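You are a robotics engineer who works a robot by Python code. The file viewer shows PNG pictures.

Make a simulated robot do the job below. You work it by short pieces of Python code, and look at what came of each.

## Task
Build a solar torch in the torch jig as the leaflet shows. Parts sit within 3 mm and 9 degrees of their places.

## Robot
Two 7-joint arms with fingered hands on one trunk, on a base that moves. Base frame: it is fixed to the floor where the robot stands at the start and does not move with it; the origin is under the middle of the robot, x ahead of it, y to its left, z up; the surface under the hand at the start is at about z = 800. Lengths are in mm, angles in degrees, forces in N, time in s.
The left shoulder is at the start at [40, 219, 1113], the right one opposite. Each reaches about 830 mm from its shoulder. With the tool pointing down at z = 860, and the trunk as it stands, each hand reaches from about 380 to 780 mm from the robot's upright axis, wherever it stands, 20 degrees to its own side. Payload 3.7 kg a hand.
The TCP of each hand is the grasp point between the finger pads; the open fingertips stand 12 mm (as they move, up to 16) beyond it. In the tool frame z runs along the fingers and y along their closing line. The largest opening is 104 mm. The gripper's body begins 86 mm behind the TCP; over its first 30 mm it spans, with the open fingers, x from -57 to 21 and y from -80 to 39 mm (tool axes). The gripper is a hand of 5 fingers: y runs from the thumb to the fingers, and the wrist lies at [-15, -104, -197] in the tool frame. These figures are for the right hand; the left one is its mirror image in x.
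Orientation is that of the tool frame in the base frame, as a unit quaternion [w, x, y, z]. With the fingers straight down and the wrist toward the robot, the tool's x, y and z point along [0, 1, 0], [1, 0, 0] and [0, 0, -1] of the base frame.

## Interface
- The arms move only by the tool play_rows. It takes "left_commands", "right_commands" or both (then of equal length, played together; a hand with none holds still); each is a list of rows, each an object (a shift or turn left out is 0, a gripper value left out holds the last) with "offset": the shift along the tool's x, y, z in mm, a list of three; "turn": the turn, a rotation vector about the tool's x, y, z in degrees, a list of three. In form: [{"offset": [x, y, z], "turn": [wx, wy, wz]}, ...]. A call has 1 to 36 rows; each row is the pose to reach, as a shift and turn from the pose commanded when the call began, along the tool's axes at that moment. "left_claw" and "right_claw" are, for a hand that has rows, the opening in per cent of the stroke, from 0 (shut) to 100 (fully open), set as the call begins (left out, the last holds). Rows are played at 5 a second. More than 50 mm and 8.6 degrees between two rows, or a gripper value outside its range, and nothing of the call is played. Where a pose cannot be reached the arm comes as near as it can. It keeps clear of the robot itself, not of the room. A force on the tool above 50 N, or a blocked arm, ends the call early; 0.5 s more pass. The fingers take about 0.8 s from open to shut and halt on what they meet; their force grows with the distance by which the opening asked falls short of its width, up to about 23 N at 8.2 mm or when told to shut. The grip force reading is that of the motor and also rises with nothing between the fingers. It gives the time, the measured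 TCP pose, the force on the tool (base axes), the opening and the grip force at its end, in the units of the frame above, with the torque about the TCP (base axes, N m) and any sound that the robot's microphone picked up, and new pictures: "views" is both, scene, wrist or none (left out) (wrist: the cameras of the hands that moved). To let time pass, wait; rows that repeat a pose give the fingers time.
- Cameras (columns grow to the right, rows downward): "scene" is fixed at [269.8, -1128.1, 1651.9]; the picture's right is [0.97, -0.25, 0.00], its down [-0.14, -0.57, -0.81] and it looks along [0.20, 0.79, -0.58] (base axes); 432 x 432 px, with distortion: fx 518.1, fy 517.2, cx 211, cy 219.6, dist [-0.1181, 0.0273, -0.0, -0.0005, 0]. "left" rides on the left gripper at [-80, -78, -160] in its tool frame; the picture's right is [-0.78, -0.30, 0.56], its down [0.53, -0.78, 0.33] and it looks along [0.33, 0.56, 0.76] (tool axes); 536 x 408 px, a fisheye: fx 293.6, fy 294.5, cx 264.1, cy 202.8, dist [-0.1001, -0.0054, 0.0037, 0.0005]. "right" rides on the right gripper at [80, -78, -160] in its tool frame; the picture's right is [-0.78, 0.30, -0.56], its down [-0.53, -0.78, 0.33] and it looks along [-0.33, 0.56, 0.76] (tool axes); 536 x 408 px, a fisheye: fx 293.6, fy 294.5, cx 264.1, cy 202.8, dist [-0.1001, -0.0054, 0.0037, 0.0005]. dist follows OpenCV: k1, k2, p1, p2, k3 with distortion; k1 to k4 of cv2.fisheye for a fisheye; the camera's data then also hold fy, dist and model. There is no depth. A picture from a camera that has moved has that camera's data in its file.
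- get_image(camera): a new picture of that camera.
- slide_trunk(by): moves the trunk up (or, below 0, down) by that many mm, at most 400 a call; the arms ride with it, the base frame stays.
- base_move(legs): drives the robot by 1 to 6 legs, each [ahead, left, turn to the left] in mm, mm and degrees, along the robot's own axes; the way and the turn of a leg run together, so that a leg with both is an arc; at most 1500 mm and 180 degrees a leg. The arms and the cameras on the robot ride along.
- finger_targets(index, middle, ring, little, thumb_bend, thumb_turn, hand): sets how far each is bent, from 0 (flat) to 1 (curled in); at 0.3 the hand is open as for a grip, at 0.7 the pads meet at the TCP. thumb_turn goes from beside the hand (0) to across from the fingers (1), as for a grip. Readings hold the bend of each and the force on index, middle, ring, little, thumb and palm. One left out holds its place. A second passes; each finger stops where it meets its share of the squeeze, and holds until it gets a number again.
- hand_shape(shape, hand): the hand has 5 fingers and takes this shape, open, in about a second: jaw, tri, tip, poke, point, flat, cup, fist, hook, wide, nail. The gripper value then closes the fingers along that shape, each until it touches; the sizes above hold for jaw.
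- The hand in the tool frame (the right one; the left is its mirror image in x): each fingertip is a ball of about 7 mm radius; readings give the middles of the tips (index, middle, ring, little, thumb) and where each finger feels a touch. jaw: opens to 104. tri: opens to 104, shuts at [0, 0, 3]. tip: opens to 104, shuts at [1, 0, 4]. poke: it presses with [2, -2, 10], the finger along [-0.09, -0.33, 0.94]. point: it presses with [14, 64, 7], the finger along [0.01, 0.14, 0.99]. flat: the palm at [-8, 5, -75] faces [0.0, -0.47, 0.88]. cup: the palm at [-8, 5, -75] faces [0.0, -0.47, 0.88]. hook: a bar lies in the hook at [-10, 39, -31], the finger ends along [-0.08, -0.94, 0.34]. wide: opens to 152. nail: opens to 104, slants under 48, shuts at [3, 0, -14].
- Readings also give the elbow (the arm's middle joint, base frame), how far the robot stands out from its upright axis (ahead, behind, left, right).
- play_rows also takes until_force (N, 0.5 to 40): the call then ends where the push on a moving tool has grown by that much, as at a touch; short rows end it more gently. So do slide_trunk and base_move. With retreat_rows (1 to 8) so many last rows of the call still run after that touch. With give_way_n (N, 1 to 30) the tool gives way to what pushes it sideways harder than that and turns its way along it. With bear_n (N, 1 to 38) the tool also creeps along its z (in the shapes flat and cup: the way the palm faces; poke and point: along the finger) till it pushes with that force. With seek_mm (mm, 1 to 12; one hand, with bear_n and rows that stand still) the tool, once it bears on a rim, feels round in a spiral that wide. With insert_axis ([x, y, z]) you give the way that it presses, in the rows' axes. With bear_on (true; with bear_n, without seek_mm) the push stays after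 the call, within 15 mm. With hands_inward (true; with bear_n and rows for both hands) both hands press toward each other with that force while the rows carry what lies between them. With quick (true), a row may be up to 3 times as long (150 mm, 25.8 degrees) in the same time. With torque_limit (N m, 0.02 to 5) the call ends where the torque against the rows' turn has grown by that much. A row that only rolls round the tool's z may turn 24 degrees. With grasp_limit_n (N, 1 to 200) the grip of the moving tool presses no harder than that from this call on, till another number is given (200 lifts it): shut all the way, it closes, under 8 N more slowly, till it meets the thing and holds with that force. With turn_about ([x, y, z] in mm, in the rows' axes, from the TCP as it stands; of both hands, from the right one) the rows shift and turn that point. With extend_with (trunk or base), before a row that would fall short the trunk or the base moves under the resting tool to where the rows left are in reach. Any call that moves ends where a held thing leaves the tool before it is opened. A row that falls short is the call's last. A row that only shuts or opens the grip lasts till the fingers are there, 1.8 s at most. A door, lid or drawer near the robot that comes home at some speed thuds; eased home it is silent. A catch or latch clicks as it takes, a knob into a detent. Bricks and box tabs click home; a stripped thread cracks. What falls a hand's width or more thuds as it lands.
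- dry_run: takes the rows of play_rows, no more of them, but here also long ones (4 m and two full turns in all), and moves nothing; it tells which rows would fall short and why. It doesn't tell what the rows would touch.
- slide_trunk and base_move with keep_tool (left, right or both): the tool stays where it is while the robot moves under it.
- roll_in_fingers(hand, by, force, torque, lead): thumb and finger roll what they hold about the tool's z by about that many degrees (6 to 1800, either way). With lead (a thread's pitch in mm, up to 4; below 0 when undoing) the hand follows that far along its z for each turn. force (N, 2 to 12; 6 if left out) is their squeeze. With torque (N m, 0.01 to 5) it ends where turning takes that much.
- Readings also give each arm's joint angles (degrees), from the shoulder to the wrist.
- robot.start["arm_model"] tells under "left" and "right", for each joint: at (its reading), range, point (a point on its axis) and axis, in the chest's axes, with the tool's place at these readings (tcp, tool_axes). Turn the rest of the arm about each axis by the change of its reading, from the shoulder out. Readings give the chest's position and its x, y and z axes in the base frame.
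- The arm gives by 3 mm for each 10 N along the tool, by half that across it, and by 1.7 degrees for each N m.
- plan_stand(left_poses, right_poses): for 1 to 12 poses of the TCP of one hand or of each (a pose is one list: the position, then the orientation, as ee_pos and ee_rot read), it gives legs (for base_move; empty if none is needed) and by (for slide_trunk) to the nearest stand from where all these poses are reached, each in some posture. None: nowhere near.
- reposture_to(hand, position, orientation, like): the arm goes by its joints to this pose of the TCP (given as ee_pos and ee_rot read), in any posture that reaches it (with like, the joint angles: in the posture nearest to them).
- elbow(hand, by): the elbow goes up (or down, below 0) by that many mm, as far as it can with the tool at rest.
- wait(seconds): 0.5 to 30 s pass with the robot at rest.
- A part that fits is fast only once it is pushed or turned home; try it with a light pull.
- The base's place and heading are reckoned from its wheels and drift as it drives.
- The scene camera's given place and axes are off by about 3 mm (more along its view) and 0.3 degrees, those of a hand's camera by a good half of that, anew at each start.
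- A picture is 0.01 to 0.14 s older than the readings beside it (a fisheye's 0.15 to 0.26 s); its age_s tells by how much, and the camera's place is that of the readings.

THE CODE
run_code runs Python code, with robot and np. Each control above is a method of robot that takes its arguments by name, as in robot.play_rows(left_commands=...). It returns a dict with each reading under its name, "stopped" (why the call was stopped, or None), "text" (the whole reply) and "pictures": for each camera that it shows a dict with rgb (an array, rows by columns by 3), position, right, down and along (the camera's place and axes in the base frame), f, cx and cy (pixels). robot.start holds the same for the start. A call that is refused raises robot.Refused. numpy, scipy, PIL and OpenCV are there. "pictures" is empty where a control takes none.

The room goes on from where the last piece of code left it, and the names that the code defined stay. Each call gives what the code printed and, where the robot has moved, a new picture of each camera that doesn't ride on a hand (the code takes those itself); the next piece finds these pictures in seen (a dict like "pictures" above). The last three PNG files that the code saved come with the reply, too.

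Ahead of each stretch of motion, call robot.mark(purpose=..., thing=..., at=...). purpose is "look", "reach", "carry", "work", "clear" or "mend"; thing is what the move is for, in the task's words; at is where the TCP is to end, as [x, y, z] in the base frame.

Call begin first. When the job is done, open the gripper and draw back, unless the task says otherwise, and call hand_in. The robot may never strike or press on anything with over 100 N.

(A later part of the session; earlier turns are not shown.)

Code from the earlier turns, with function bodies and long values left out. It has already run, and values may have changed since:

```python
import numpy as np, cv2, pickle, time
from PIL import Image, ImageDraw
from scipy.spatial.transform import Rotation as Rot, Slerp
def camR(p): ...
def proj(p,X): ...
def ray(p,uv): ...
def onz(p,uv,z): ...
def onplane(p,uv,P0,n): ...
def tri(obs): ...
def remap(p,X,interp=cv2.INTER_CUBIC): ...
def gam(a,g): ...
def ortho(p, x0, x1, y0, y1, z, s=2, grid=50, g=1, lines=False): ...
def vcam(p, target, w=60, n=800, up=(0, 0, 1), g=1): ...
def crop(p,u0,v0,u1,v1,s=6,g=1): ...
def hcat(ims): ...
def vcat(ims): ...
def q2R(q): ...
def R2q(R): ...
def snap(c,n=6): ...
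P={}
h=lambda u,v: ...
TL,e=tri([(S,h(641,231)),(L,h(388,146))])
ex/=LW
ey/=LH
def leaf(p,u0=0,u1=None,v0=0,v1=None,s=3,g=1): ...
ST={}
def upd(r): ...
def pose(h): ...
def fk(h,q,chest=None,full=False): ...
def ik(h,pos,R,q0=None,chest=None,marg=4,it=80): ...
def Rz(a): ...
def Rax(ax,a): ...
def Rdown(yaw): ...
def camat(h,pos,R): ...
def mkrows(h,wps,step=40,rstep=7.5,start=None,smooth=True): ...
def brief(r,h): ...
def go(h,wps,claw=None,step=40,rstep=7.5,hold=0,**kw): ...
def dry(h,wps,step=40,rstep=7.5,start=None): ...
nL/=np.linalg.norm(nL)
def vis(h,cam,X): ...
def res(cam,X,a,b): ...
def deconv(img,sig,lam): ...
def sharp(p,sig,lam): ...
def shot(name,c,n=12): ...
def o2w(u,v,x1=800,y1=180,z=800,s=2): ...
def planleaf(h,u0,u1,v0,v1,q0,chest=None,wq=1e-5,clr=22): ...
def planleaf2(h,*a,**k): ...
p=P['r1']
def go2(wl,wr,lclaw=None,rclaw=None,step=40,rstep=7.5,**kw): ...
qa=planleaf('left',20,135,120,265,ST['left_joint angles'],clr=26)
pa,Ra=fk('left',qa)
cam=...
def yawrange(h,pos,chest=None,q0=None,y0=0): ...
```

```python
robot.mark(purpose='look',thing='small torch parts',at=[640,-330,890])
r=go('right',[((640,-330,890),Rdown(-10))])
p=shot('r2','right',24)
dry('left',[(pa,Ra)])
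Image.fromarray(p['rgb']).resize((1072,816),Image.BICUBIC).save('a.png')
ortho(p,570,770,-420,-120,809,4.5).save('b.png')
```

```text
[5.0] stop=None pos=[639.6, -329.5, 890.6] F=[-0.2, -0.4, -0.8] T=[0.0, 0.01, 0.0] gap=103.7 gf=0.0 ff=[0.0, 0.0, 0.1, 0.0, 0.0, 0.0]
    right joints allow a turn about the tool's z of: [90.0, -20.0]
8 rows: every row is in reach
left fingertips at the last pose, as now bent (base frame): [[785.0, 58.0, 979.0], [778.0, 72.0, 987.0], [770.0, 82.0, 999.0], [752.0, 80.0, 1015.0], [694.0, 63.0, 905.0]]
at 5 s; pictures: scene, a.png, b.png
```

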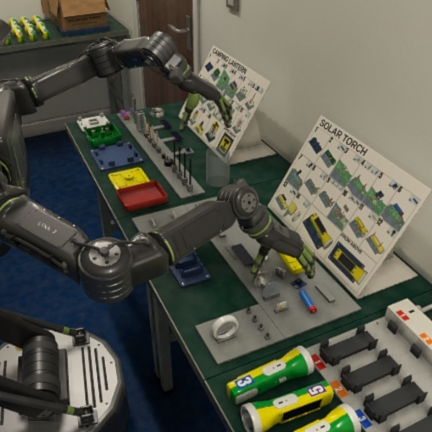

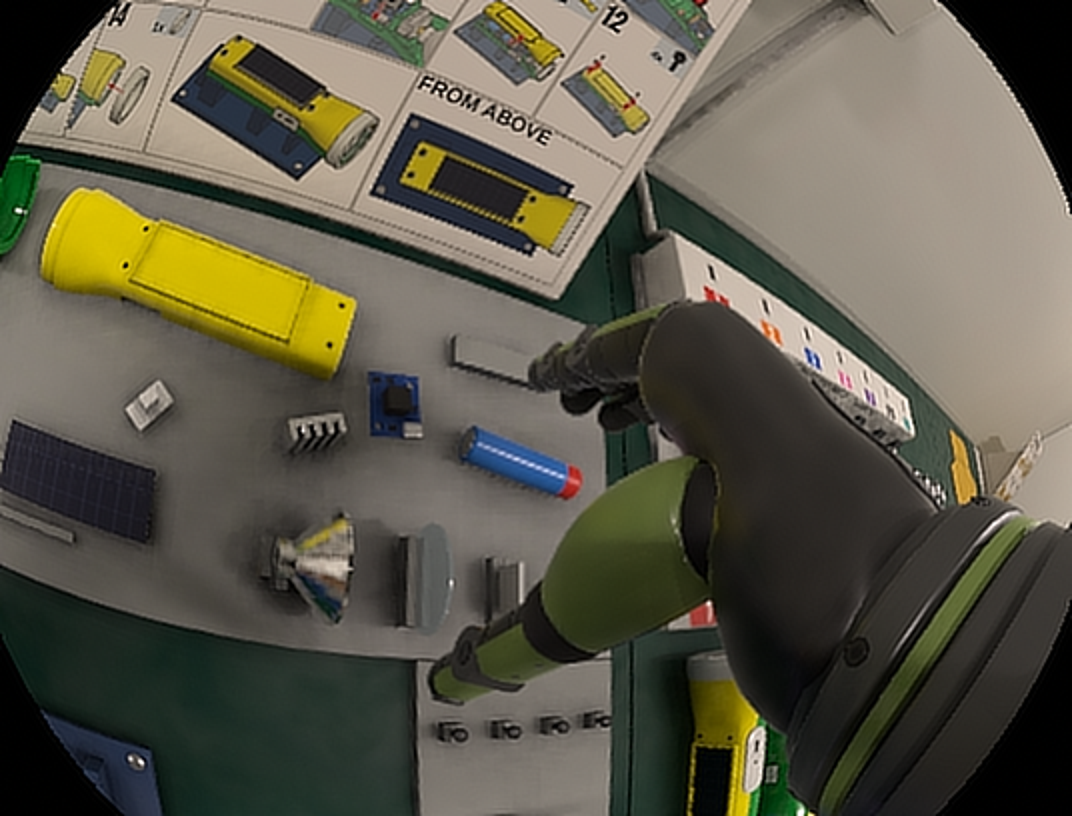

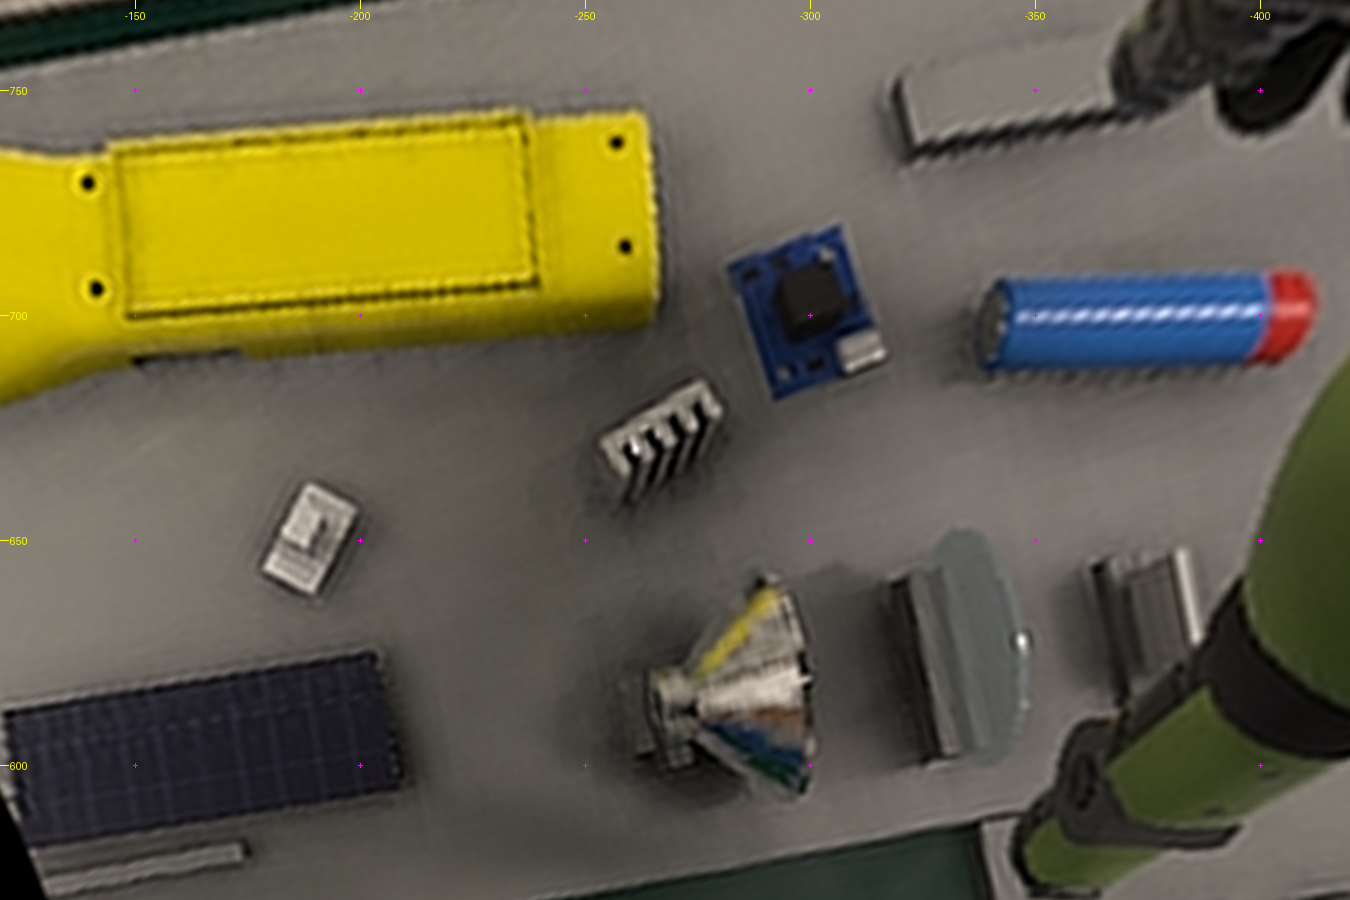

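```python
S=seen['scene']; b=onz(S,(219,186),805); print('cup',b, onplane(S,(217,152),b,(0,1,0)))
robot.mark(purpose='look',thing='leaflet',at=[float(x) for x in pa])
r=go('left',[(pa,Ra)])
p=shot('l1','left',16)
Image.fromarray(p['rgb']).resize((1072,816),Image.BICUBIC).save('a.png')
leaf(p,0,210,110,200,7,.8).save('b.png')
leaf(p,0,210,198,290,7,.8).save('c.png')
```

```text
cup [628.59 178.28 805.  ] [621.42 178.28 924.36]
[7.8] stop=None pos=[736.5, 60.7, 944.1] F=[-0.6, 0.2, 0.7] T=[0.02, 0.01, 0.02] gap=103.6 gf=0.1 ff=[0.0, 0.0, 0.1, 0.0, 0.0, 0.0]
    left joints allow a turn about the tool's z of: [60.0, -10.0]
at 8 s; pictures: scene, a.png, b.png, c.png
```

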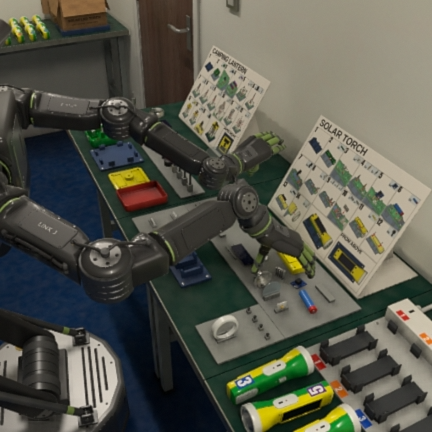

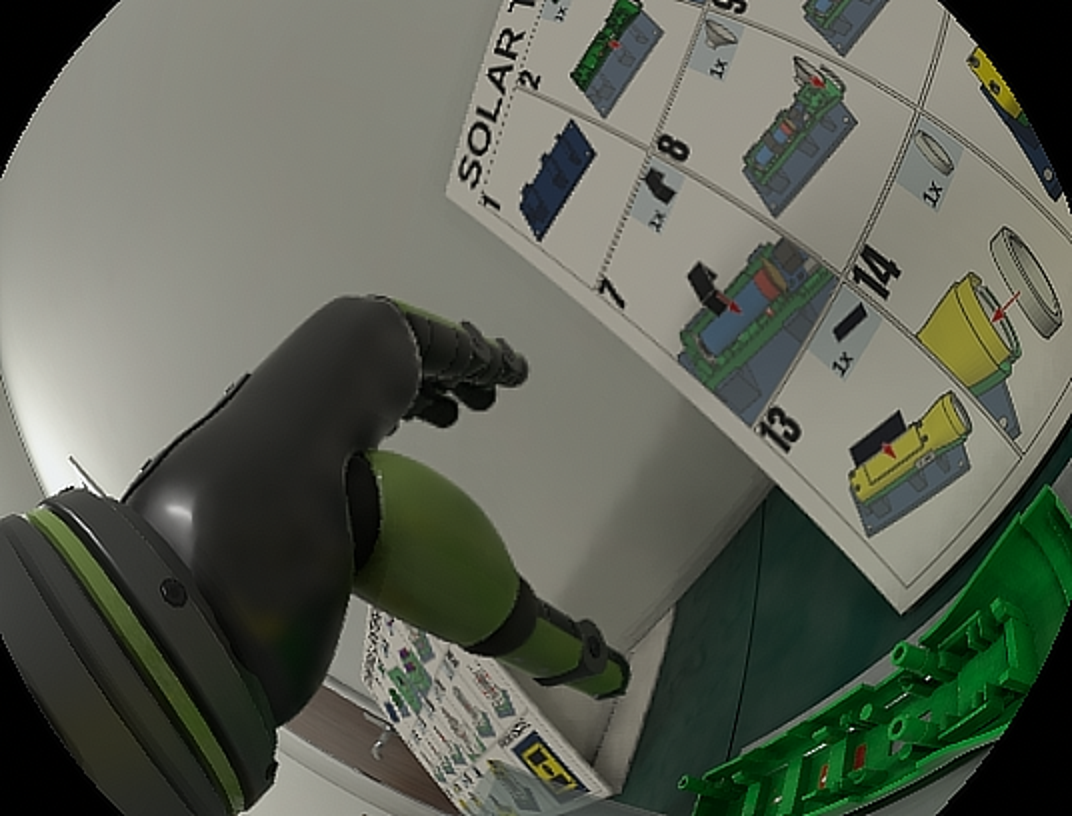

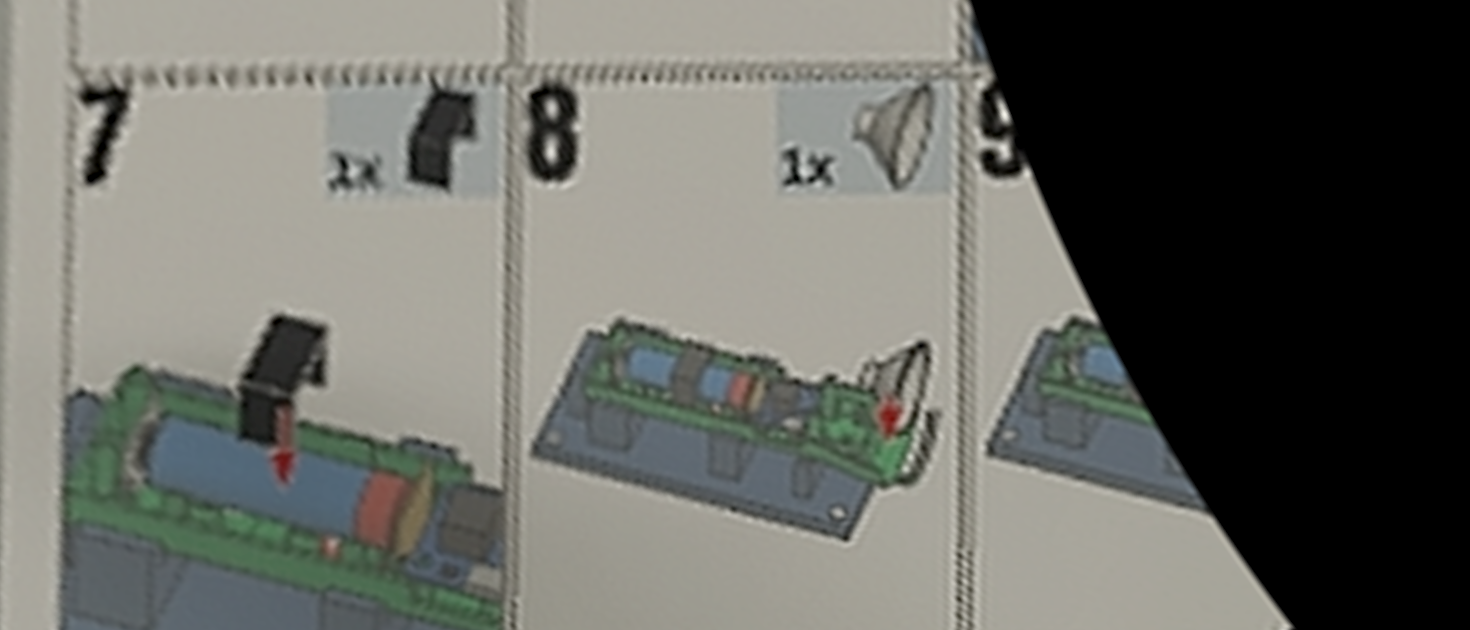

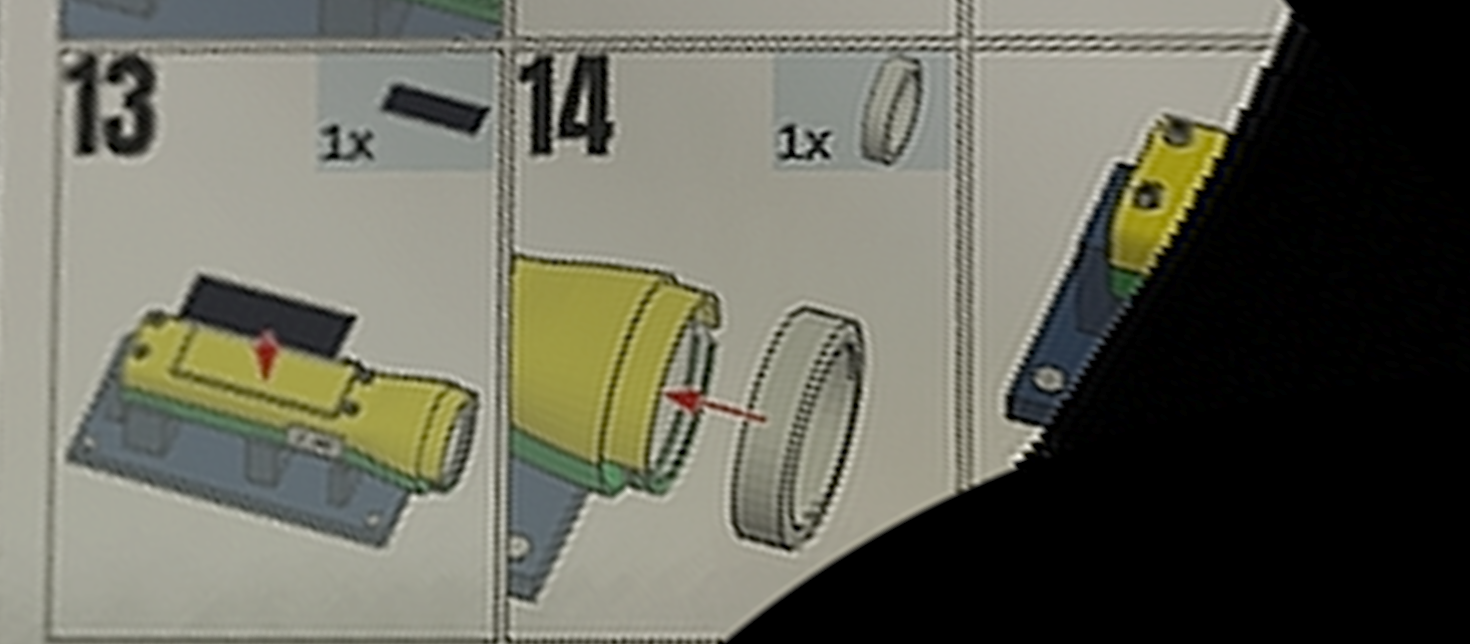

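```python
p=P['l1']
Image.fromarray(vcam(p,(695,10,820),150,1200,g=.6)['rgb']).crop((0,250,1200,950)).save('a.png')
vcat([ortho(P['left0'],650,760,-80,130,826,6,grid=20,g=.7),ortho(P['right0'],650,760,-80,130,826,6,grid=20,g=.7)]).save('b.png')
vcat([ortho(P['left0'],390,510,-250,-50,812,6,grid=20,g=.5),ortho(P['right0'],390,510,-250,-50,812,6,grid=20,g=.5)]).save('c.png')
```

```text
at 8 s; pictures: a.png, b.png, c.png
```

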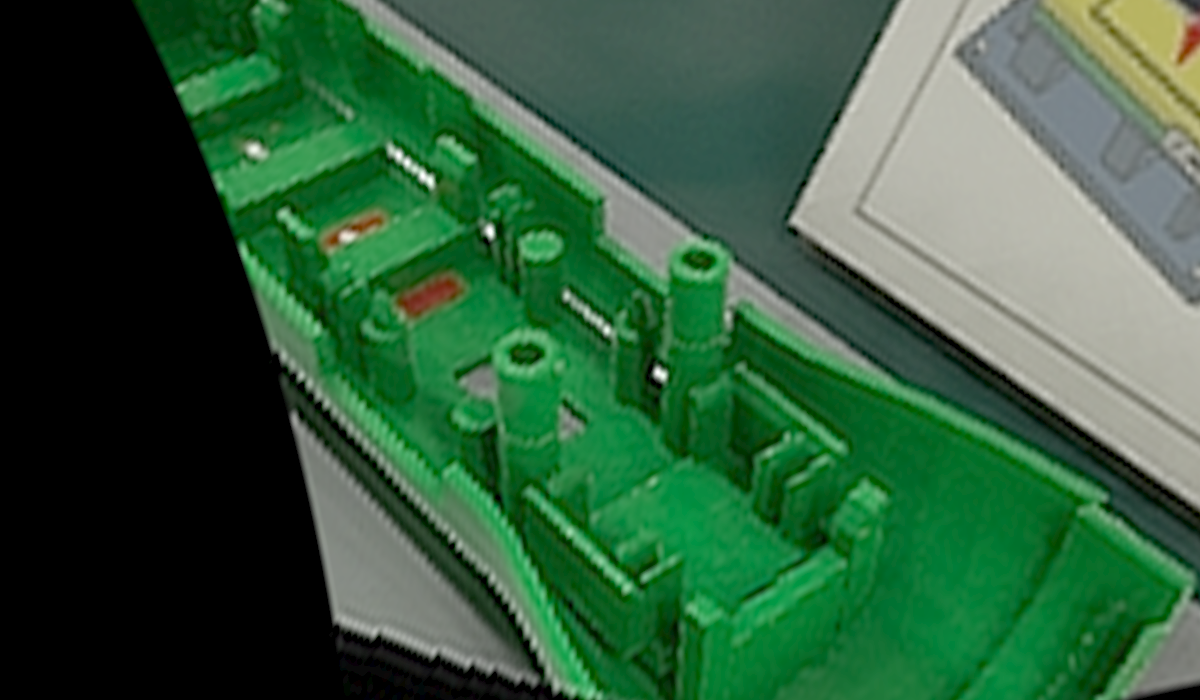

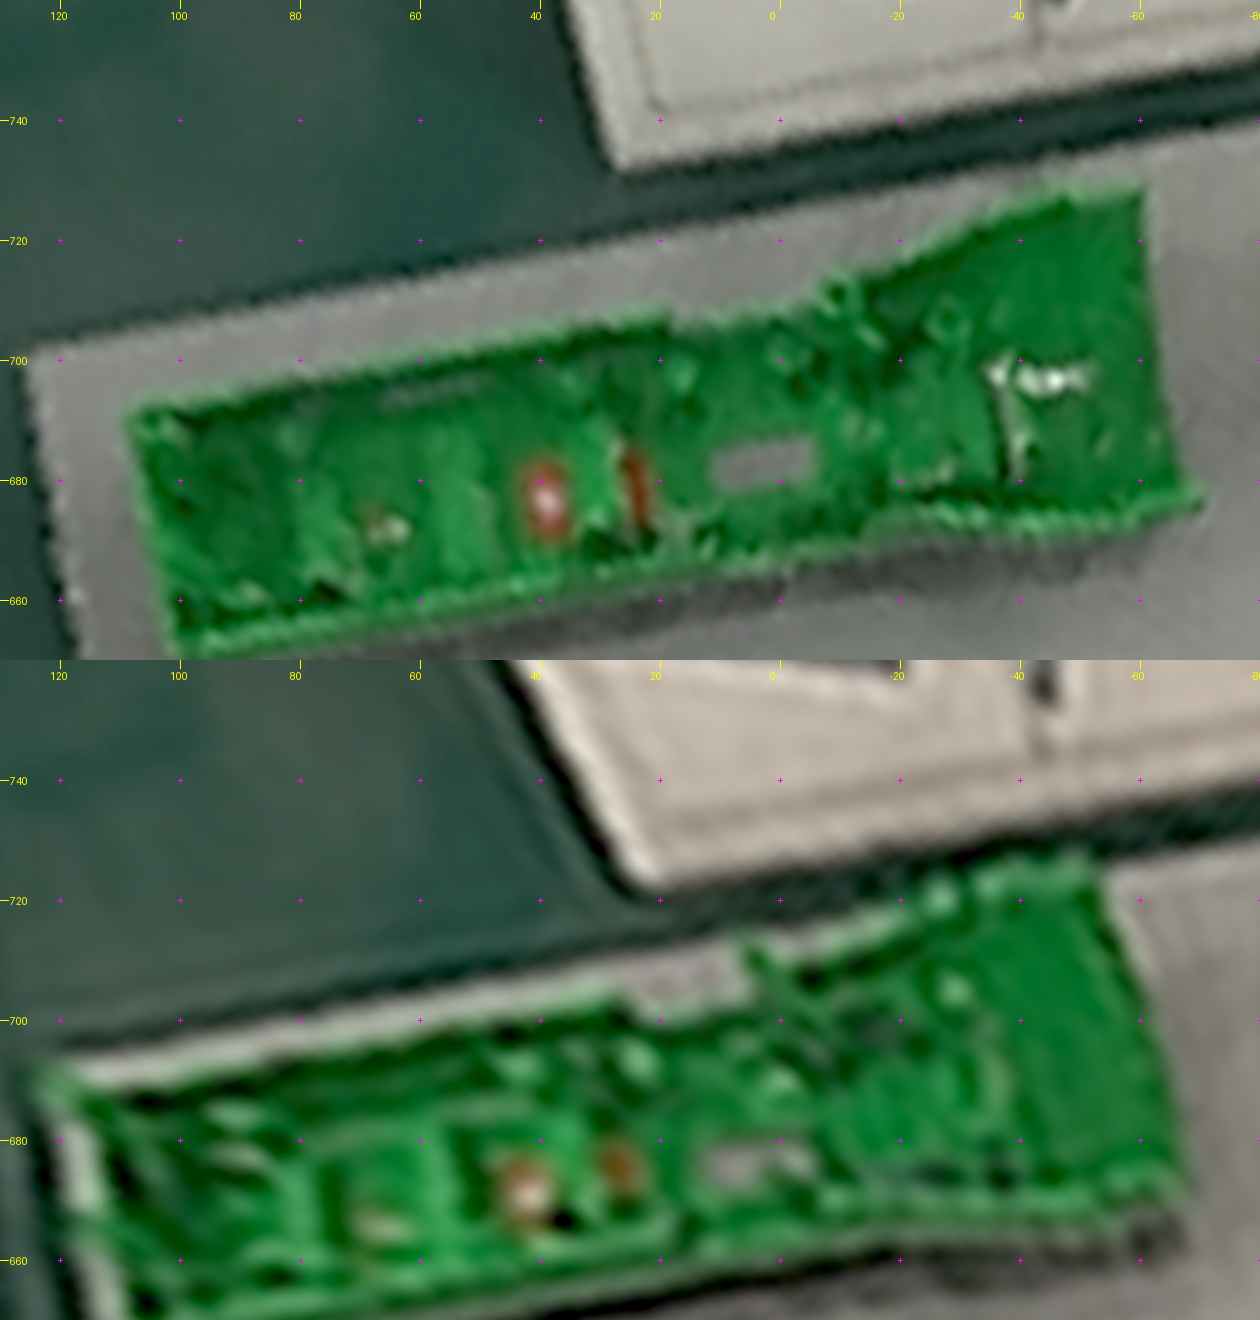

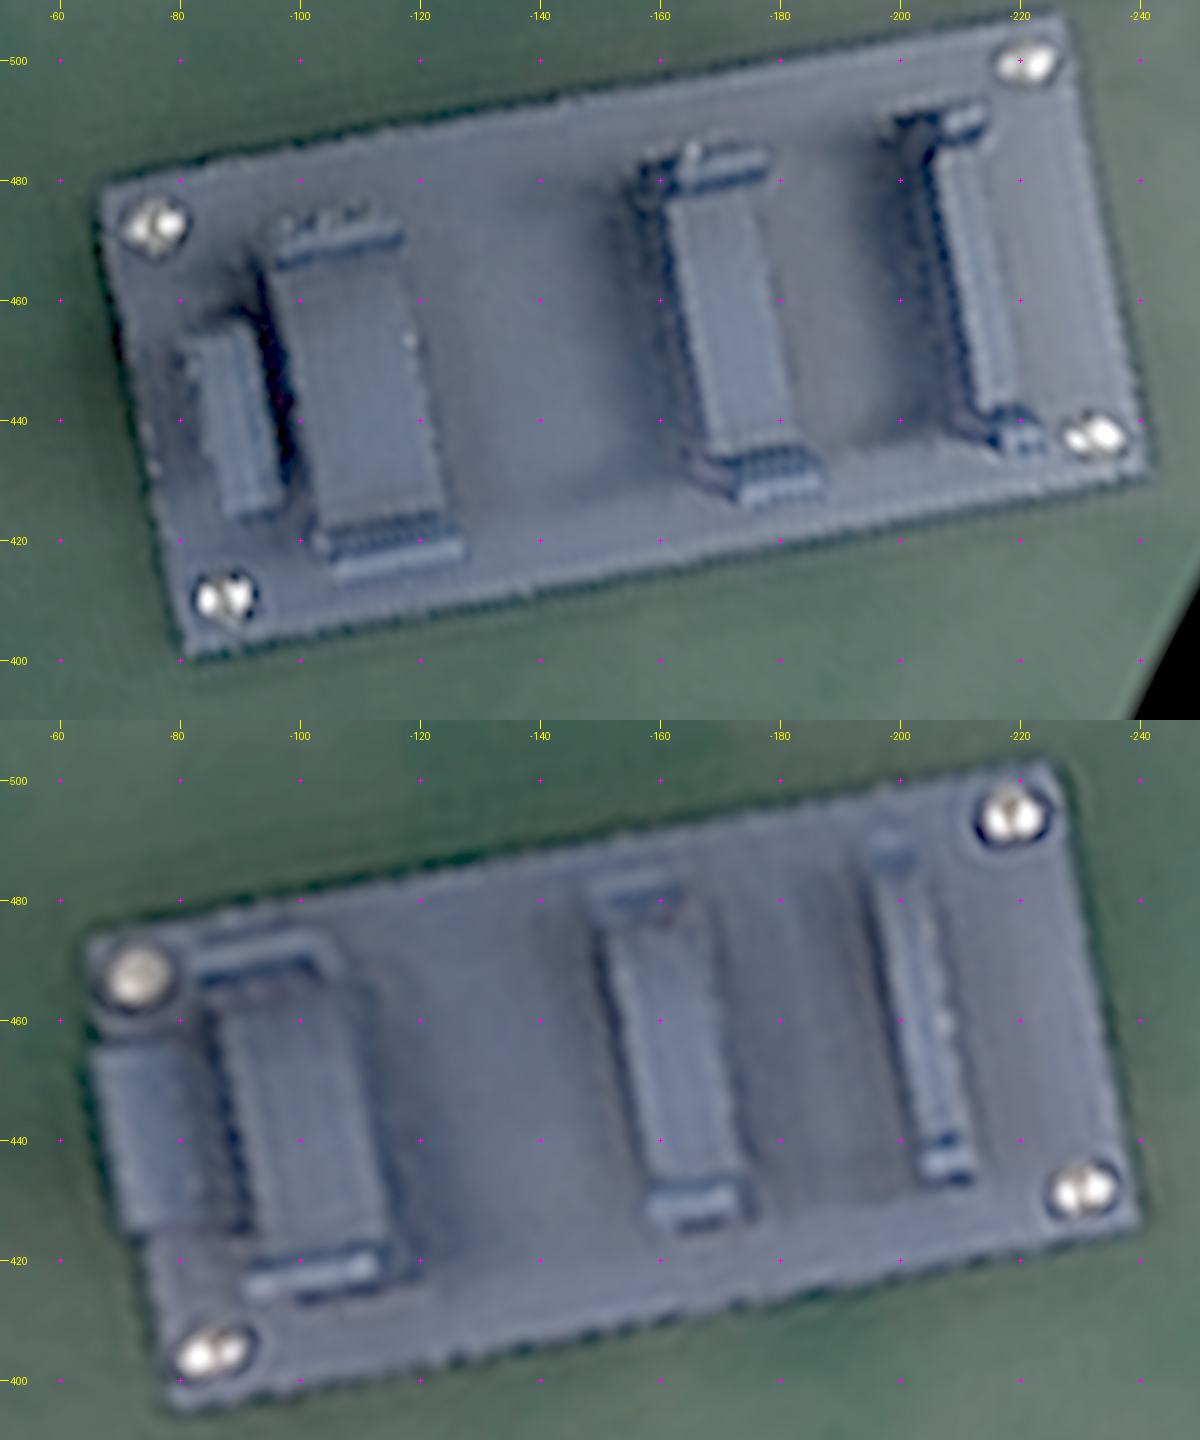

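```python
robot.mark(purpose='reach',thing='green lower shell',at=[679,53,822])
r=upd(robot.hand_shape(shape='tri',hand='left')); print(r['left_fingertips'],r['left_bend'])
r=go('left',[((679,53,875),Rdown(10))],claw=68)
print(r['left_fingertips'])
p=shot('l2','left',16)
Image.fromarray(gam(p['rgb'],.8)).resize((1072,816),Image.BICUBIC).save('a.png')
ortho(p,640,750,-80,130,826,6,grid=20,g=.7).save('b.png')
```

```text
[[-8.0, 58.5, 3.3], [9.2, 59.2, 3.6], [25.2, -7.6, -53.1], [37.0, -8.8, -56.7], [0.2, -59.2, 2.4]] [0.31, 0.3, 0.93, 0.93, 0.3, 0.97]
[10.7] stop=None pos=[679.8, 53.4, 875.7] F=[0.5, 0.1, -0.3] T=[-0.01, -0.02, -0.01] gap=71.5 gf=0.0 ff=[0.0, 0.1, 0.0, 0.0, 0.0, 0.0]
    left joints allow a turn about the tool's z of: [40.0, -40.0]
[[-9.1, 42.2, 4.4], [8.4, 42.3, 4.6], [24.8, -6.7, -55.6], [35.5, -8.4, -62.2], [0.3, -42.8, 3.2]]
at 11 s; pictures: scene, a.png, b.png
```

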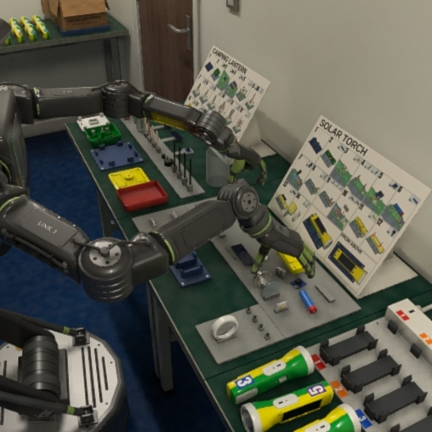

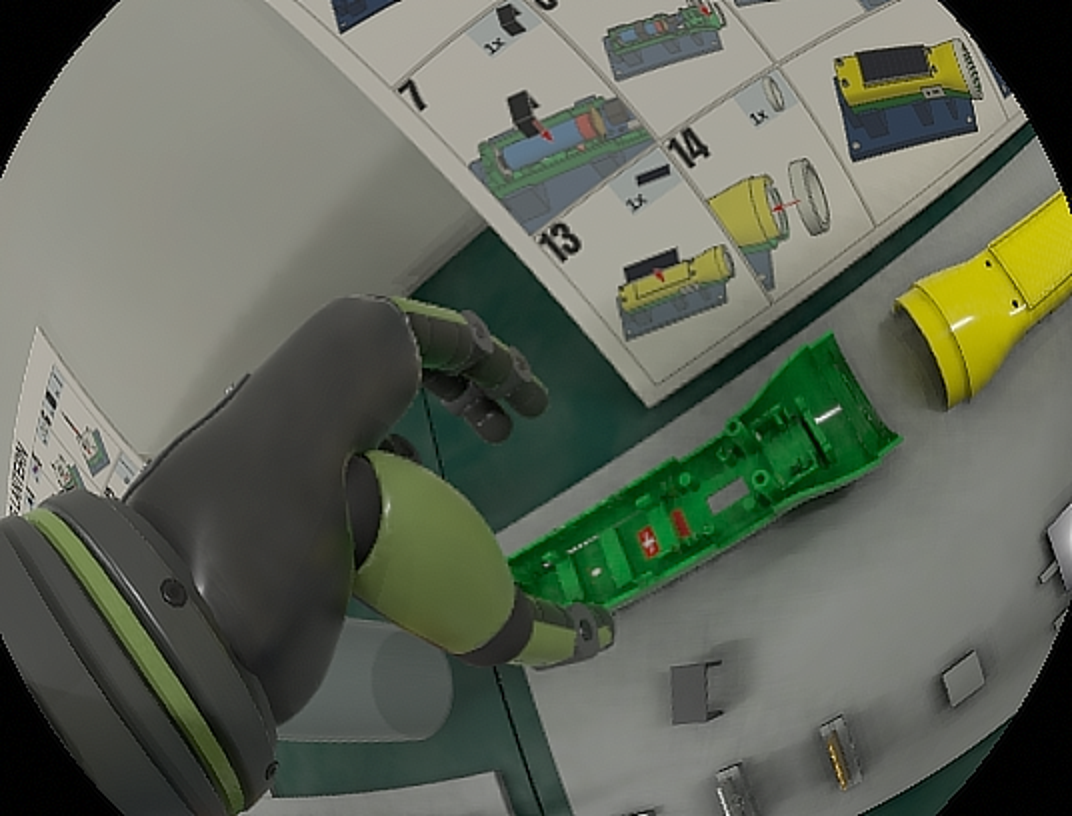

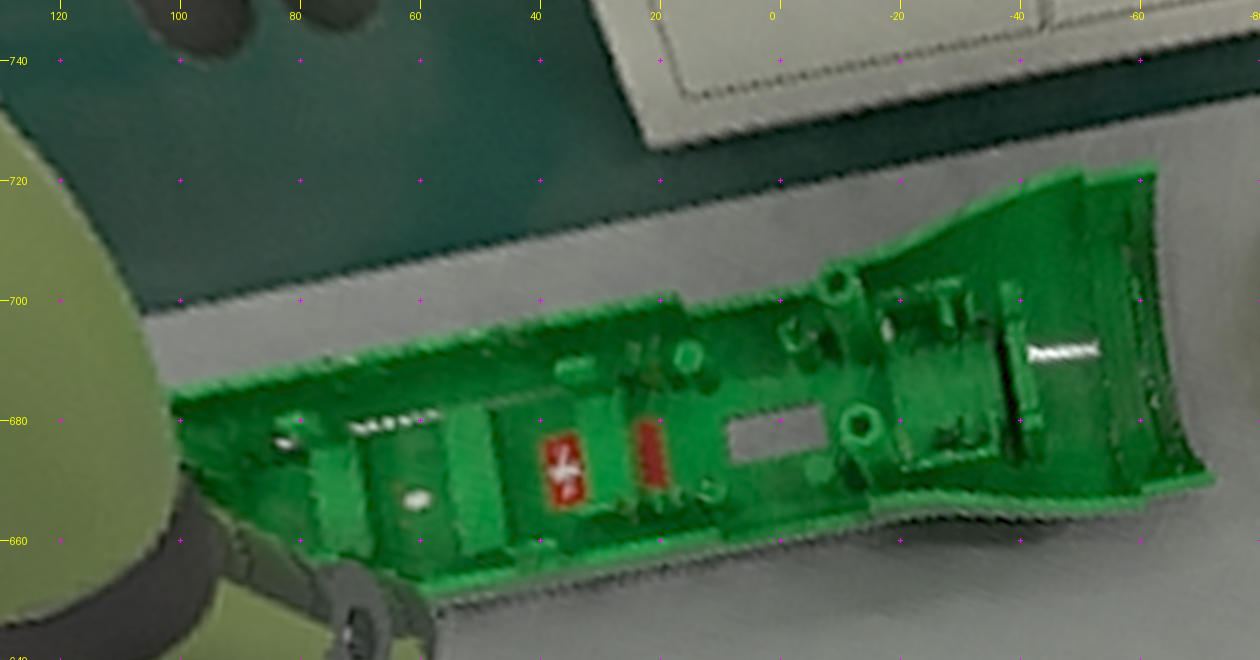

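```python
lib3=r'''
def gray(a): return a.astype(np.float32)@np.array([.3,.5,.2],np.float32)
def patch(p,X,a,b,w,s):
    c=(np.arange(int(2*w*s)+1)-int(w*s))/s
    G=np.array(X)+c[None,:,None]*a+c[:,None,None]*b
    return remap(p,G)
def okview(p,X,a,b,w):
    G=np.array([X+i*w*a+j*w*b for i in(-1,0,1) for j in(-1,0,1)])
    if p['cam']=='scene':
        uv=proj(p,G); return (uv>2).all() and (uv<430).all()
    return vis(p['cam'],p,G).min()>3
def match(pr,p,X,a,b,w=14,sr=7,s=2,bl=1.0):
    A=cv2.GaussianBlur(gray(patch(pr,X,a,b,w,s)),(0,0),bl*s); B=cv2.GaussianBlur(gray(patch(p,X,a,b,w+sr,s)),(0,0),bl*s)
    M=cv2.matchTemplate(B,A,cv2.TM_CCOEFF_NORMED); j,i=np.unravel_index(M.argmax(),M.shape)
    if min(i,j)==0 or i==M.shape[1]-1 or j==M.shape[0]-1: return None,0,0
    g=np.array([M[j,i+1]-M[j,i-1],M[j+1,i]-M[j-1,i]])/2
    hxy=(M[j+1,i+1]+M[j-1,i-1]-M[j+1,i-1]-M[j-1,i+1])/4
    H=np.array([[M[j,i+1]+M[j,i-1]-2*M[j,i],hxy],[hxy,M[j+1,i]+M[j-1,i]-2*M[j,i]]])
    ev=np.linalg.eigvalsh(-H)
    if ev[0]<=0: return None,0,0
    d=-np.linalg.solve(H,g); o=(np.array([i,j])+d-(M.shape[0]-1)/2)/s
    return proj(p,X+o[0]*a+o[1]*b),float(M[j,i]),ev[0]/ev[1]
def adjust(p,d):
    # d: 3 shift (cam axes, mm) + 3 rot (deg)
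    q=dict(p); M=camR(p); q['position']=p['position']+M.T@d[:3]
    M2=Rot.from_rotvec(d[3:],degrees=True).as_matrix().T@M
    q['right'],q['down'],q['along']=M2; return q
'''
open('lib3.py','w').write(lib3); exec(lib3)
RAW={k:dict(v) for k,v in P.items()}
names=['l1','l2','r1','r2','left0','right0','scene0']
tracks=[]
for u in np.arange(22,400,22):
  for v in np.arange(24,285,22):
    X=TL+u*ex+v*ey
    vs=[n for n in names if okview(P[n],X,ex,ey,16)]
    if len(vs)<2: continue
    vs.sort(key=lambda n:-res(P[n],X[None],ex,ey)[0,1])
    if gray(patch(P[vs[0]],X,ex,ey,11,2)).std()<14: continue
    ob=[(vs[0],proj(P[vs[0]],X))]
    for n in vs[1:]:
        uv,c,an=match(P[vs[0]],P[n],X,ex,ey,14,9)
        if uv is not None and c>.9 and an>.15: ob.append((n,uv))
    if len(ob)>=2: tracks.append(dict(X=X,ob=ob,pl='leaf'))
print(len(tracks),{n:sum(any(o[0]==n for o in t['ob']) for t in tracks) for n in names})
EX,EY=np.array([1.,0,0]),np.array([0,1.,0])
matpts={'mcA':(524,-6,809),'mcB':(585,-337,809),'mcC':(712,132,809),'mcD':(805,-410,809),'b1':(495,-219.5,813),'b2':(405.5,-85.5,813),'b3':(432.5,-231,813),'b4':(469,-74,813),'blk':(577,-62,815),'panel':(604,-165,812),'mcE':(369,-32,809),'mcF':(351,73,809),'mcG':(430,-365,809),'slider':(650,-186,813),'board':(699,-297,812),'yh1':(722,-138,832),'yh2':(722,-252,828),'red':(676,35,815)}
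for k,X in matpts.items():
    X=np.array(X,float); w=24 if k=='panel' else 9
    vs=[n for n in names if okview(P[n],X,EX,EY,w)]
    vs.sort(key=lambda n:-res(P[n],X[None],EX,EY)[0,1])
    if len(vs)<2: continue
    ob=[(vs[0],proj(P[vs[0]],X))]; cs=[]
    for n in vs[1:]:
        uv,c,an=match(P[vs[0]],P[n],X,EX,EY,w,11,3,.7); cs.append((n,round(c,2),round(an,2)))
        if uv is not None and c>.75 and an>.1: ob.append((n,uv))
    print(k,vs[0],cs)
    if len(ob)>=2: tracks.append(dict(X=X,ob=ob,pl='mat' if k.startswith('mc') else None,name=k))
```

```text
174 {'l1': 46, 'l2': 34, 'r1': 98, 'r2': 47, 'left0': 116, 'right0': 134, 'scene0': 159}
mcA left0 [('right0', 0.98, np.float32(0.68)), ('scene0', 0.94, np.float32(0.32))]
mcB r2 [('right0', 0.89, np.float32(0.84)), ('left0', 0.92, np.float32(0.72)), ('scene0', 0.88, np.float32(0.79))]
mcC left0 [('l1', 0.74, np.float32(0.32)), ('right0', 0.86, np.float32(0.34)), ('scene0', 0.94, np.float32(0.24))]
mcD right0 [('scene0', 0.99, np.float32(0.92)), ('left0', 0.97, np.float32(0.62))]
b1 right0 [('left0', 0.91, np.float32(0.77)), ('scene0', 0.85, np.float32(0.66))]
b2 left0 [('right0', 0.89, np.float32(0.61)), ('scene0', 0.85, np.float32(0.45))]
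b3 right0 [('left0', 0.93, np.float32(0.66)), ('scene0', 0.91, np.float32(0.28))]
b4 left0 [('right0', 0.83, np.float32(0.71)), ('scene0', 0, 0)]
blk l2 [('left0', 0.87, np.float32(0.33)), ('right0', 0.74, np.float32(0.39)), ('scene0', 0.64, np.float32(0.34))]
panel r2 [('left0', 0.95, np.float32(0.01)), ('right0', 0.96, np.float32(0.03)), ('scene0', 0.96, np.float32(0.02))]
mcE left0 [('scene0', 0.96, np.float32(0.2))]
mcG right0 [('scene0', 0.99, np.float32(0.77))]
slider r2 [('left0', 0.63, np.float32(0.4)), ('right0', 0.75, np.float32(0.31)), ('scene0', 0, 0)]
board r2 [('right0', 0.77, np.float32(0.8)), ('left0', 0.69, np.float32(0.62)), ('scene0', 0.5, np.float32(0.27))]
yh1 l2 [('r2', 0.96, np.float32(0.52)), ('left0', 0.93, np.float32(0.43)), ('right0', 0.93, np.float32(0.51)), ('scene0', 0.85, np.float32(0.08))]
yh2 r2 [('right0', 0.8, np.float32(0.86)), ('left0', 0.82, np.float32(0.73)), ('scene0', 0.62, np.float32(0.47))]
red l2 [('l1', 0, 0), ('left0', 0.74, np.float32(0.87)), ('right0', 0.64, np.float32(0.75)), ('scene0', 0, 0)]
at 11 s; pictures: none, as the robot has not moved
```

```python
from scipy.sparse import lil_matrix
def ba(tracks,names,sv=(0.6,0.08),verbose=True,sig=0.35):
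    ni={n:i for i,n in enumerate(names)}; ci={'left':0,'right':1,'scene':2}
    nC=18+6*len(names)+4; X0=np.array([t['X'] for t in tracks])
    obs={n:([],[]) for n in names}
    for j,t in enumerate(tracks):
        for n,uv in t['ob']:
            if n in ni: obs[n][0].append(j); obs[n][1].append(uv)
    isl=np.array([t.get('pl')=='leaf' for t in tracks]); ism=np.array([t.get('pl')=='mat' for t in tracks])
    def cams(x):
        return {n:adjust(adjust(RAW[n],x[6*ci[RAW[n]['cam']]:][:6]),x[18+6*ni[n]:][:6]) for n in names}
    pw=np.r_[[1/1.7]*3,[1/.2]*3,[1/1.7]*3,[1/.2]*3,[1/4]*3,[1/.3]*3]
    for n in names: pw=np.r_[pw,([1/sv[0]]*3+[1/sv[1]]*3) if RAW[n]['cam']!='scene' else [100]*6]
    pw=np.r_[pw,[1e-3]*4]
    def f(x):
        C=cams(x); X=X0+x[nC:].reshape(-1,3); r=[]
        for n in names:
            if obs[n][0]:
                e=(proj(C[n],X[obs[n][0]])-np.array(obs[n][1]))/sig
                e=e/(1+(e**2).sum(1,keepdims=True)/4)**.25
                r.append(e.ravel())
        pl=x[nC-4:nC]; D=X[isl]-TL
        r.append((D@nL-pl[0]-pl[1]*(D@ex)/200-pl[2]*(D@ey)/200)/.1); r.append((X[ism,2]-809-pl[3])/.3)
        r.append(x[:nC]*pw); r.append(x[nC:]*1e-2)
        return np.concatenate(r)
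    x=np.zeros(nC+3*len(tracks)); m=len(f(x)); Sp=lil_matrix((m,len(x))); k=0
    for n in names:
        for j in obs[n][0]:
            c=6*ci[RAW[n]['cam']]; Sp[k:k+2,c:c+6]=1; c=18+6*ni[n]; Sp[k:k+2,c:c+6]=1; Sp[k:k+2,nC+3*j:nC+3*j+3]=1; k+=2
    for j in list(np.where(isl)[0])+list(np.where(ism)[0]): Sp[k,nC-4:nC]=1; Sp[k,nC+3*j:nC+3*j+3]=1; k+=1
    for i in range(len(x)): Sp[k+i,i]=1
    from scipy.optimize._numdiff import approx_derivative,group_columns
    from scipy.sparse.linalg import spsolve
    Sp=Sp.tocsr(); gr=group_columns(Sp)
    for it in range(15):
        r=f(x); J=approx_derivative(f,x,method='2-point',abs_step=1e-4,sparsity=(Sp,gr))
        dx=spsolve((J.T@J).tocsc(),-J.T@r); x=x+dx*(.8 if it>2 else 1)
        if abs(dx).max()<1e-2: break
    C=cams(x); X=X0+x[nC:].reshape(-1,3)
    if verbose:
        print('cost',(f(x)**2).sum(),'mounts\n',x[:18].reshape(3,6),'plane',x[nC-4:nC])
        for n in names:
            e=np.linalg.norm(proj(C[n],X[obs[n][0]])-np.array(obs[n][1]),axis=1) if obs[n][0] else np.zeros(1)
            print(n,len(e),'med %.2f max %.2f'%(np.median(e),e.max()),x[18+6*ni[n]:][:6])
        for j,t in enumerate(tracks):
            if 'name' in t: print(t['name'],X[j],[(n,round(float(np.linalg.norm(proj(C[n],X[j])-uv)),1)) for n,uv in t['ob'] if n in ni])
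    return x,C,X
x,C,X=ba(tracks,names)
```

```text
cost 300.8094392937976 mounts
 [[ 0.65 -0.74 -2.66 -0.41 -0.11  0.19]
 [ 1.    1.08 -0.   -0.15  0.2  -0.19]
 [ 3.38 -0.59 -1.29 -0.17  0.02  0.02]] plane [ 9.85 -1.49 -5.72 -1.8 ]
l1 46 med 0.16 max 1.14 [ 0.06  0.15 -0.03 -0.13  0.09 -0.14]
l2 36 med 0.52 max 2.47 [-0.84 -1.33 -0.3   0.14 -0.35  0.38]
r1 98 med 0.07 max 0.47 [-0.13  0.06 -0.62 -0.03 -0.02 -0.05]
r2 51 med 0.09 max 0.34 [-0.38  0.21  0.44 -0.05  0.   -0.03]
left0 128 med 0.11 max 0.72 [ 0.86  1.08 -0.01 -0.07  0.24 -0.2 ]
right0 146 med 0.10 max 0.39 [ 0.63 -0.14  0.18  0.05  0.05  0.05]
scene0 168 med 0.10 max 0.34 [ 0. -0. -0. -0.  0.  0.]
mcA [518.77  -7.32 807.16] [('left0', 0.2), ('right0', 0.2), ('scene0', 0.3)]
mcB [ 583.55 -340.26  807.27] [('r2', 0.0), ('right0', 0.1), ('left0', 0.2), ('scene0', 0.1)]
mcC [706.69 132.18 807.21] [('left0', 0.2), ('right0', 0.3), ('scene0', 0.2)]
mcD [ 807.85 -415.96  807.13] [('right0', 0.1), ('scene0', 0.2), ('left0', 0.2)]
b1 [ 495.89 -223.86  810.65] [('right0', 0.2), ('left0', 0.3), ('scene0', 0.2)]
b2 [399.31 -87.61 810.58] [('left0', 0.1), ('right0', 0.1), ('scene0', 0.1)]
b3 [ 432.93 -235.41  810.35] [('right0', 0.2), ('left0', 0.2), ('scene0', 0.1)]
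b4 [463.47 -75.66 812.83] [('left0', 0.0), ('right0', 0.0)]
blk [576.78 -60.93 821.14] [('l2', 0.2), ('left0', 0.7)]
mcE [362.84 -33.74 807.24] [('left0', 0.2), ('scene0', 0.3)]
mcG [ 430.41 -370.04  807.22] [('right0', 0.1), ('scene0', 0.2)]
board [ 696.32 -298.96  813.94] [('r2', 0.1), ('right0', 0.2)]
yh1 [ 724.35 -140.57  825.91] [('l2', 0.7), ('r2', 0.2), ('left0', 0.3), ('right0', 0.4)]
yh2 [ 722.6  -254.65  824.15] [('r2', 0.1), ('right0', 0.2), ('left0', 0.2)]
at 11 s; pictures: none, as the robot has not moved
```

```python
x,C,X=ba(tracks,names,sv=(4,.8))
for n in names: print(n,RAW[n]['position'],C[n]['position']-RAW[n]['position'],Rot.from_matrix(camR(C[n]).T@camR(RAW[n])).as_rotvec(degrees=True),RAW[n]['age_s'])
for n in['left0','l1','l2']:
    st=RAW[n]['st']; t_,R_=np.array(st['left_ee_pos']),q2R(st['left_ee_rot']); print(n,R_.T@(RAW[n]['position']-t_),(camR(RAW[n])@R_).ravel()*100, st['robot x, y, heading'],st['chest position'])
for n in['right0','r1','r2']:
    st=RAW[n]['st']; t_,R_=np.array(st['right_ee_pos']),q2R(st['right_ee_rot']); print(n,R_.T@(RAW[n]['position']-t_),(camR(RAW[n])@R_).ravel()*100)
```

```text
cost 102.95465687609811 mounts
 [[ 0.62  0.33 -0.4  -0.   -0.12  0.01]
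 [-0.29 -0.2  -0.06 -0.01  0.04 -0.  ]
 [ 0.72 -0.85  0.1  -0.11  0.19 -0.01]] plane [12.   -1.96 -5.07 -2.36]
l1 46 med 0.12 max 0.39 [-0.61  0.12  1.51 -0.22  0.4  -0.07]
l2 36 med 0.23 max 0.41 [ 4.57 -0.43 -3.07  0.35 -2.43  0.3 ]
r1 98 med 0.07 max 0.43 [-0.67 -0.66 -1.1  -0.15  0.2  -0.05]
r2 51 med 0.08 max 0.30 [-1.29 -0.35  0.35 -0.09  0.26 -0.06]
left0 128 med 0.07 max 0.30 [-0.55  2.14 -0.63 -0.18  0.07 -0.05]
right0 146 med 0.08 max 0.49 [ 0.33 -0.11  0.4   0.04  0.22  0.02]
scene0 168 med 0.10 max 0.35 [ 0. -0.  0. -0.  0. -0.]
mcA [521.1   -4.33 806.59] [('left0', 0.2), ('right0', 0.2), ('scene0', 0.3)]
mcB [ 585.32 -337.69  806.68] [('r2', 0.1), ('right0', 0.1), ('left0', 0.1), ('scene0', 0.1)]
mcC [709.84 135.4  806.66] [('left0', 0.3), ('right0', 0.4), ('scene0', 0.2)]
mcD [ 810.12 -413.91  806.59] [('right0', 0.1), ('scene0', 0.1), ('left0', 0.1)]
b1 [ 497.83 -221.    809.67] [('right0', 0.1), ('left0', 0.3), ('scene0', 0.2)]
b2 [401.41 -84.48 809.47] [('left0', 0.2), ('right0', 0.1), ('scene0', 0.1)]
b3 [ 434.77 -232.46  809.18] [('right0', 0.1), ('left0', 0.2), ('scene0', 0.1)]
b4 [465.67 -72.56 811.51] [('left0', 0.0), ('right0', 0.1)]
blk [579.82 -58.96 817.6 ] [('l2', 0.1), ('left0', 0.1)]
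mcE [365.31 -30.59 806.65] [('left0', 0.1), ('scene0', 0.2)]
mcG [ 432.01 -367.34  806.64] [('right0', 0.1), ('scene0', 0.1)]
board [ 698.09 -296.55  813.9 ] [('r2', 0.1), ('right0', 0.2)]
yh1 [ 727.54 -137.52  824.02] [('l2', 0.1), ('r2', 0.1), ('left0', 0.1), ('right0', 0.1)]
yh2 [ 724.8  -252.33  823.65] [('r2', 0.1), ('right0', 0.1), ('left0', 0.2)]
l1 [ 632.6 -104.6  943.3] [ 0.44  1.11 -0.07] [-0.3   0.18  0.08] 0.227
l2 [ 617.   -38.2 1035.3] [-2.42 -5.75 -0.2 ] [ 2.28 -1.14  0.43] 0.2
r1 [ 722.3 -149.7 1097.3] [0.17 1.67 0.45] [-0.17  0.09 -0.23] 0.217
r2 [ 575.8 -235.5 1050.3] [ 0.37  1.38 -0.91] [-0.31 -0.01 -0.11] 0.229
left0 [ 476.4  -55.7 1246.2] [-2.51  0.92 -0.07] [0.08 0.1  0.15] 0.22
right0 [ 389.3 -238.1 1258.6] [ 0.44  0.03 -0.13] [-0.19 -0.17 -0.09] 0.201
scene0 [  269.8 -1128.1  1651.9] [0.84 0.38 0.63] [-0.14 -0.09 -0.15] 0.097
left0 [ -80.27  -76.83 -160.51] [-77.69 -29.43  55.65  53.33 -77.74  33.36  33.44  55.6   76.09] [1.2, -1.1, 0.3] [2.4, -1.5, 1112.4]
l1 [ -79.49  -77.23 -160.74] [-77.65 -29.61  55.62  53.52 -77.58  33.43  33.25  55.73  76.08] [1.2, -1.1, 0.3] [2.9, -1.8, 1114.7]
l2 [ -80.03  -77.56 -159.33] [-77.75 -29.66  55.46  53.37 -77.76  33.24  33.27  55.45  76.28] [1.2, -1.1, 0.3] [2.7, -0.5, 1116.2]
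right0 [  80.8   -79.75 -160.38] [-77.62  29.47 -55.73 -53.49 -77.6   33.45 -33.38  55.78  75.99]
r1 [  82.25  -78.55 -160.43] [-77.52  29.65 -55.78 -53.57 -77.65  33.16 -33.48  55.58  76.09]
r2 [  81.38  -78.45 -160.1 ] [-77.62  29.65 -55.64 -53.49 -77.67  33.23 -33.37  55.56  76.16]
at 11 s; pictures: none, as the robot has not moved
```

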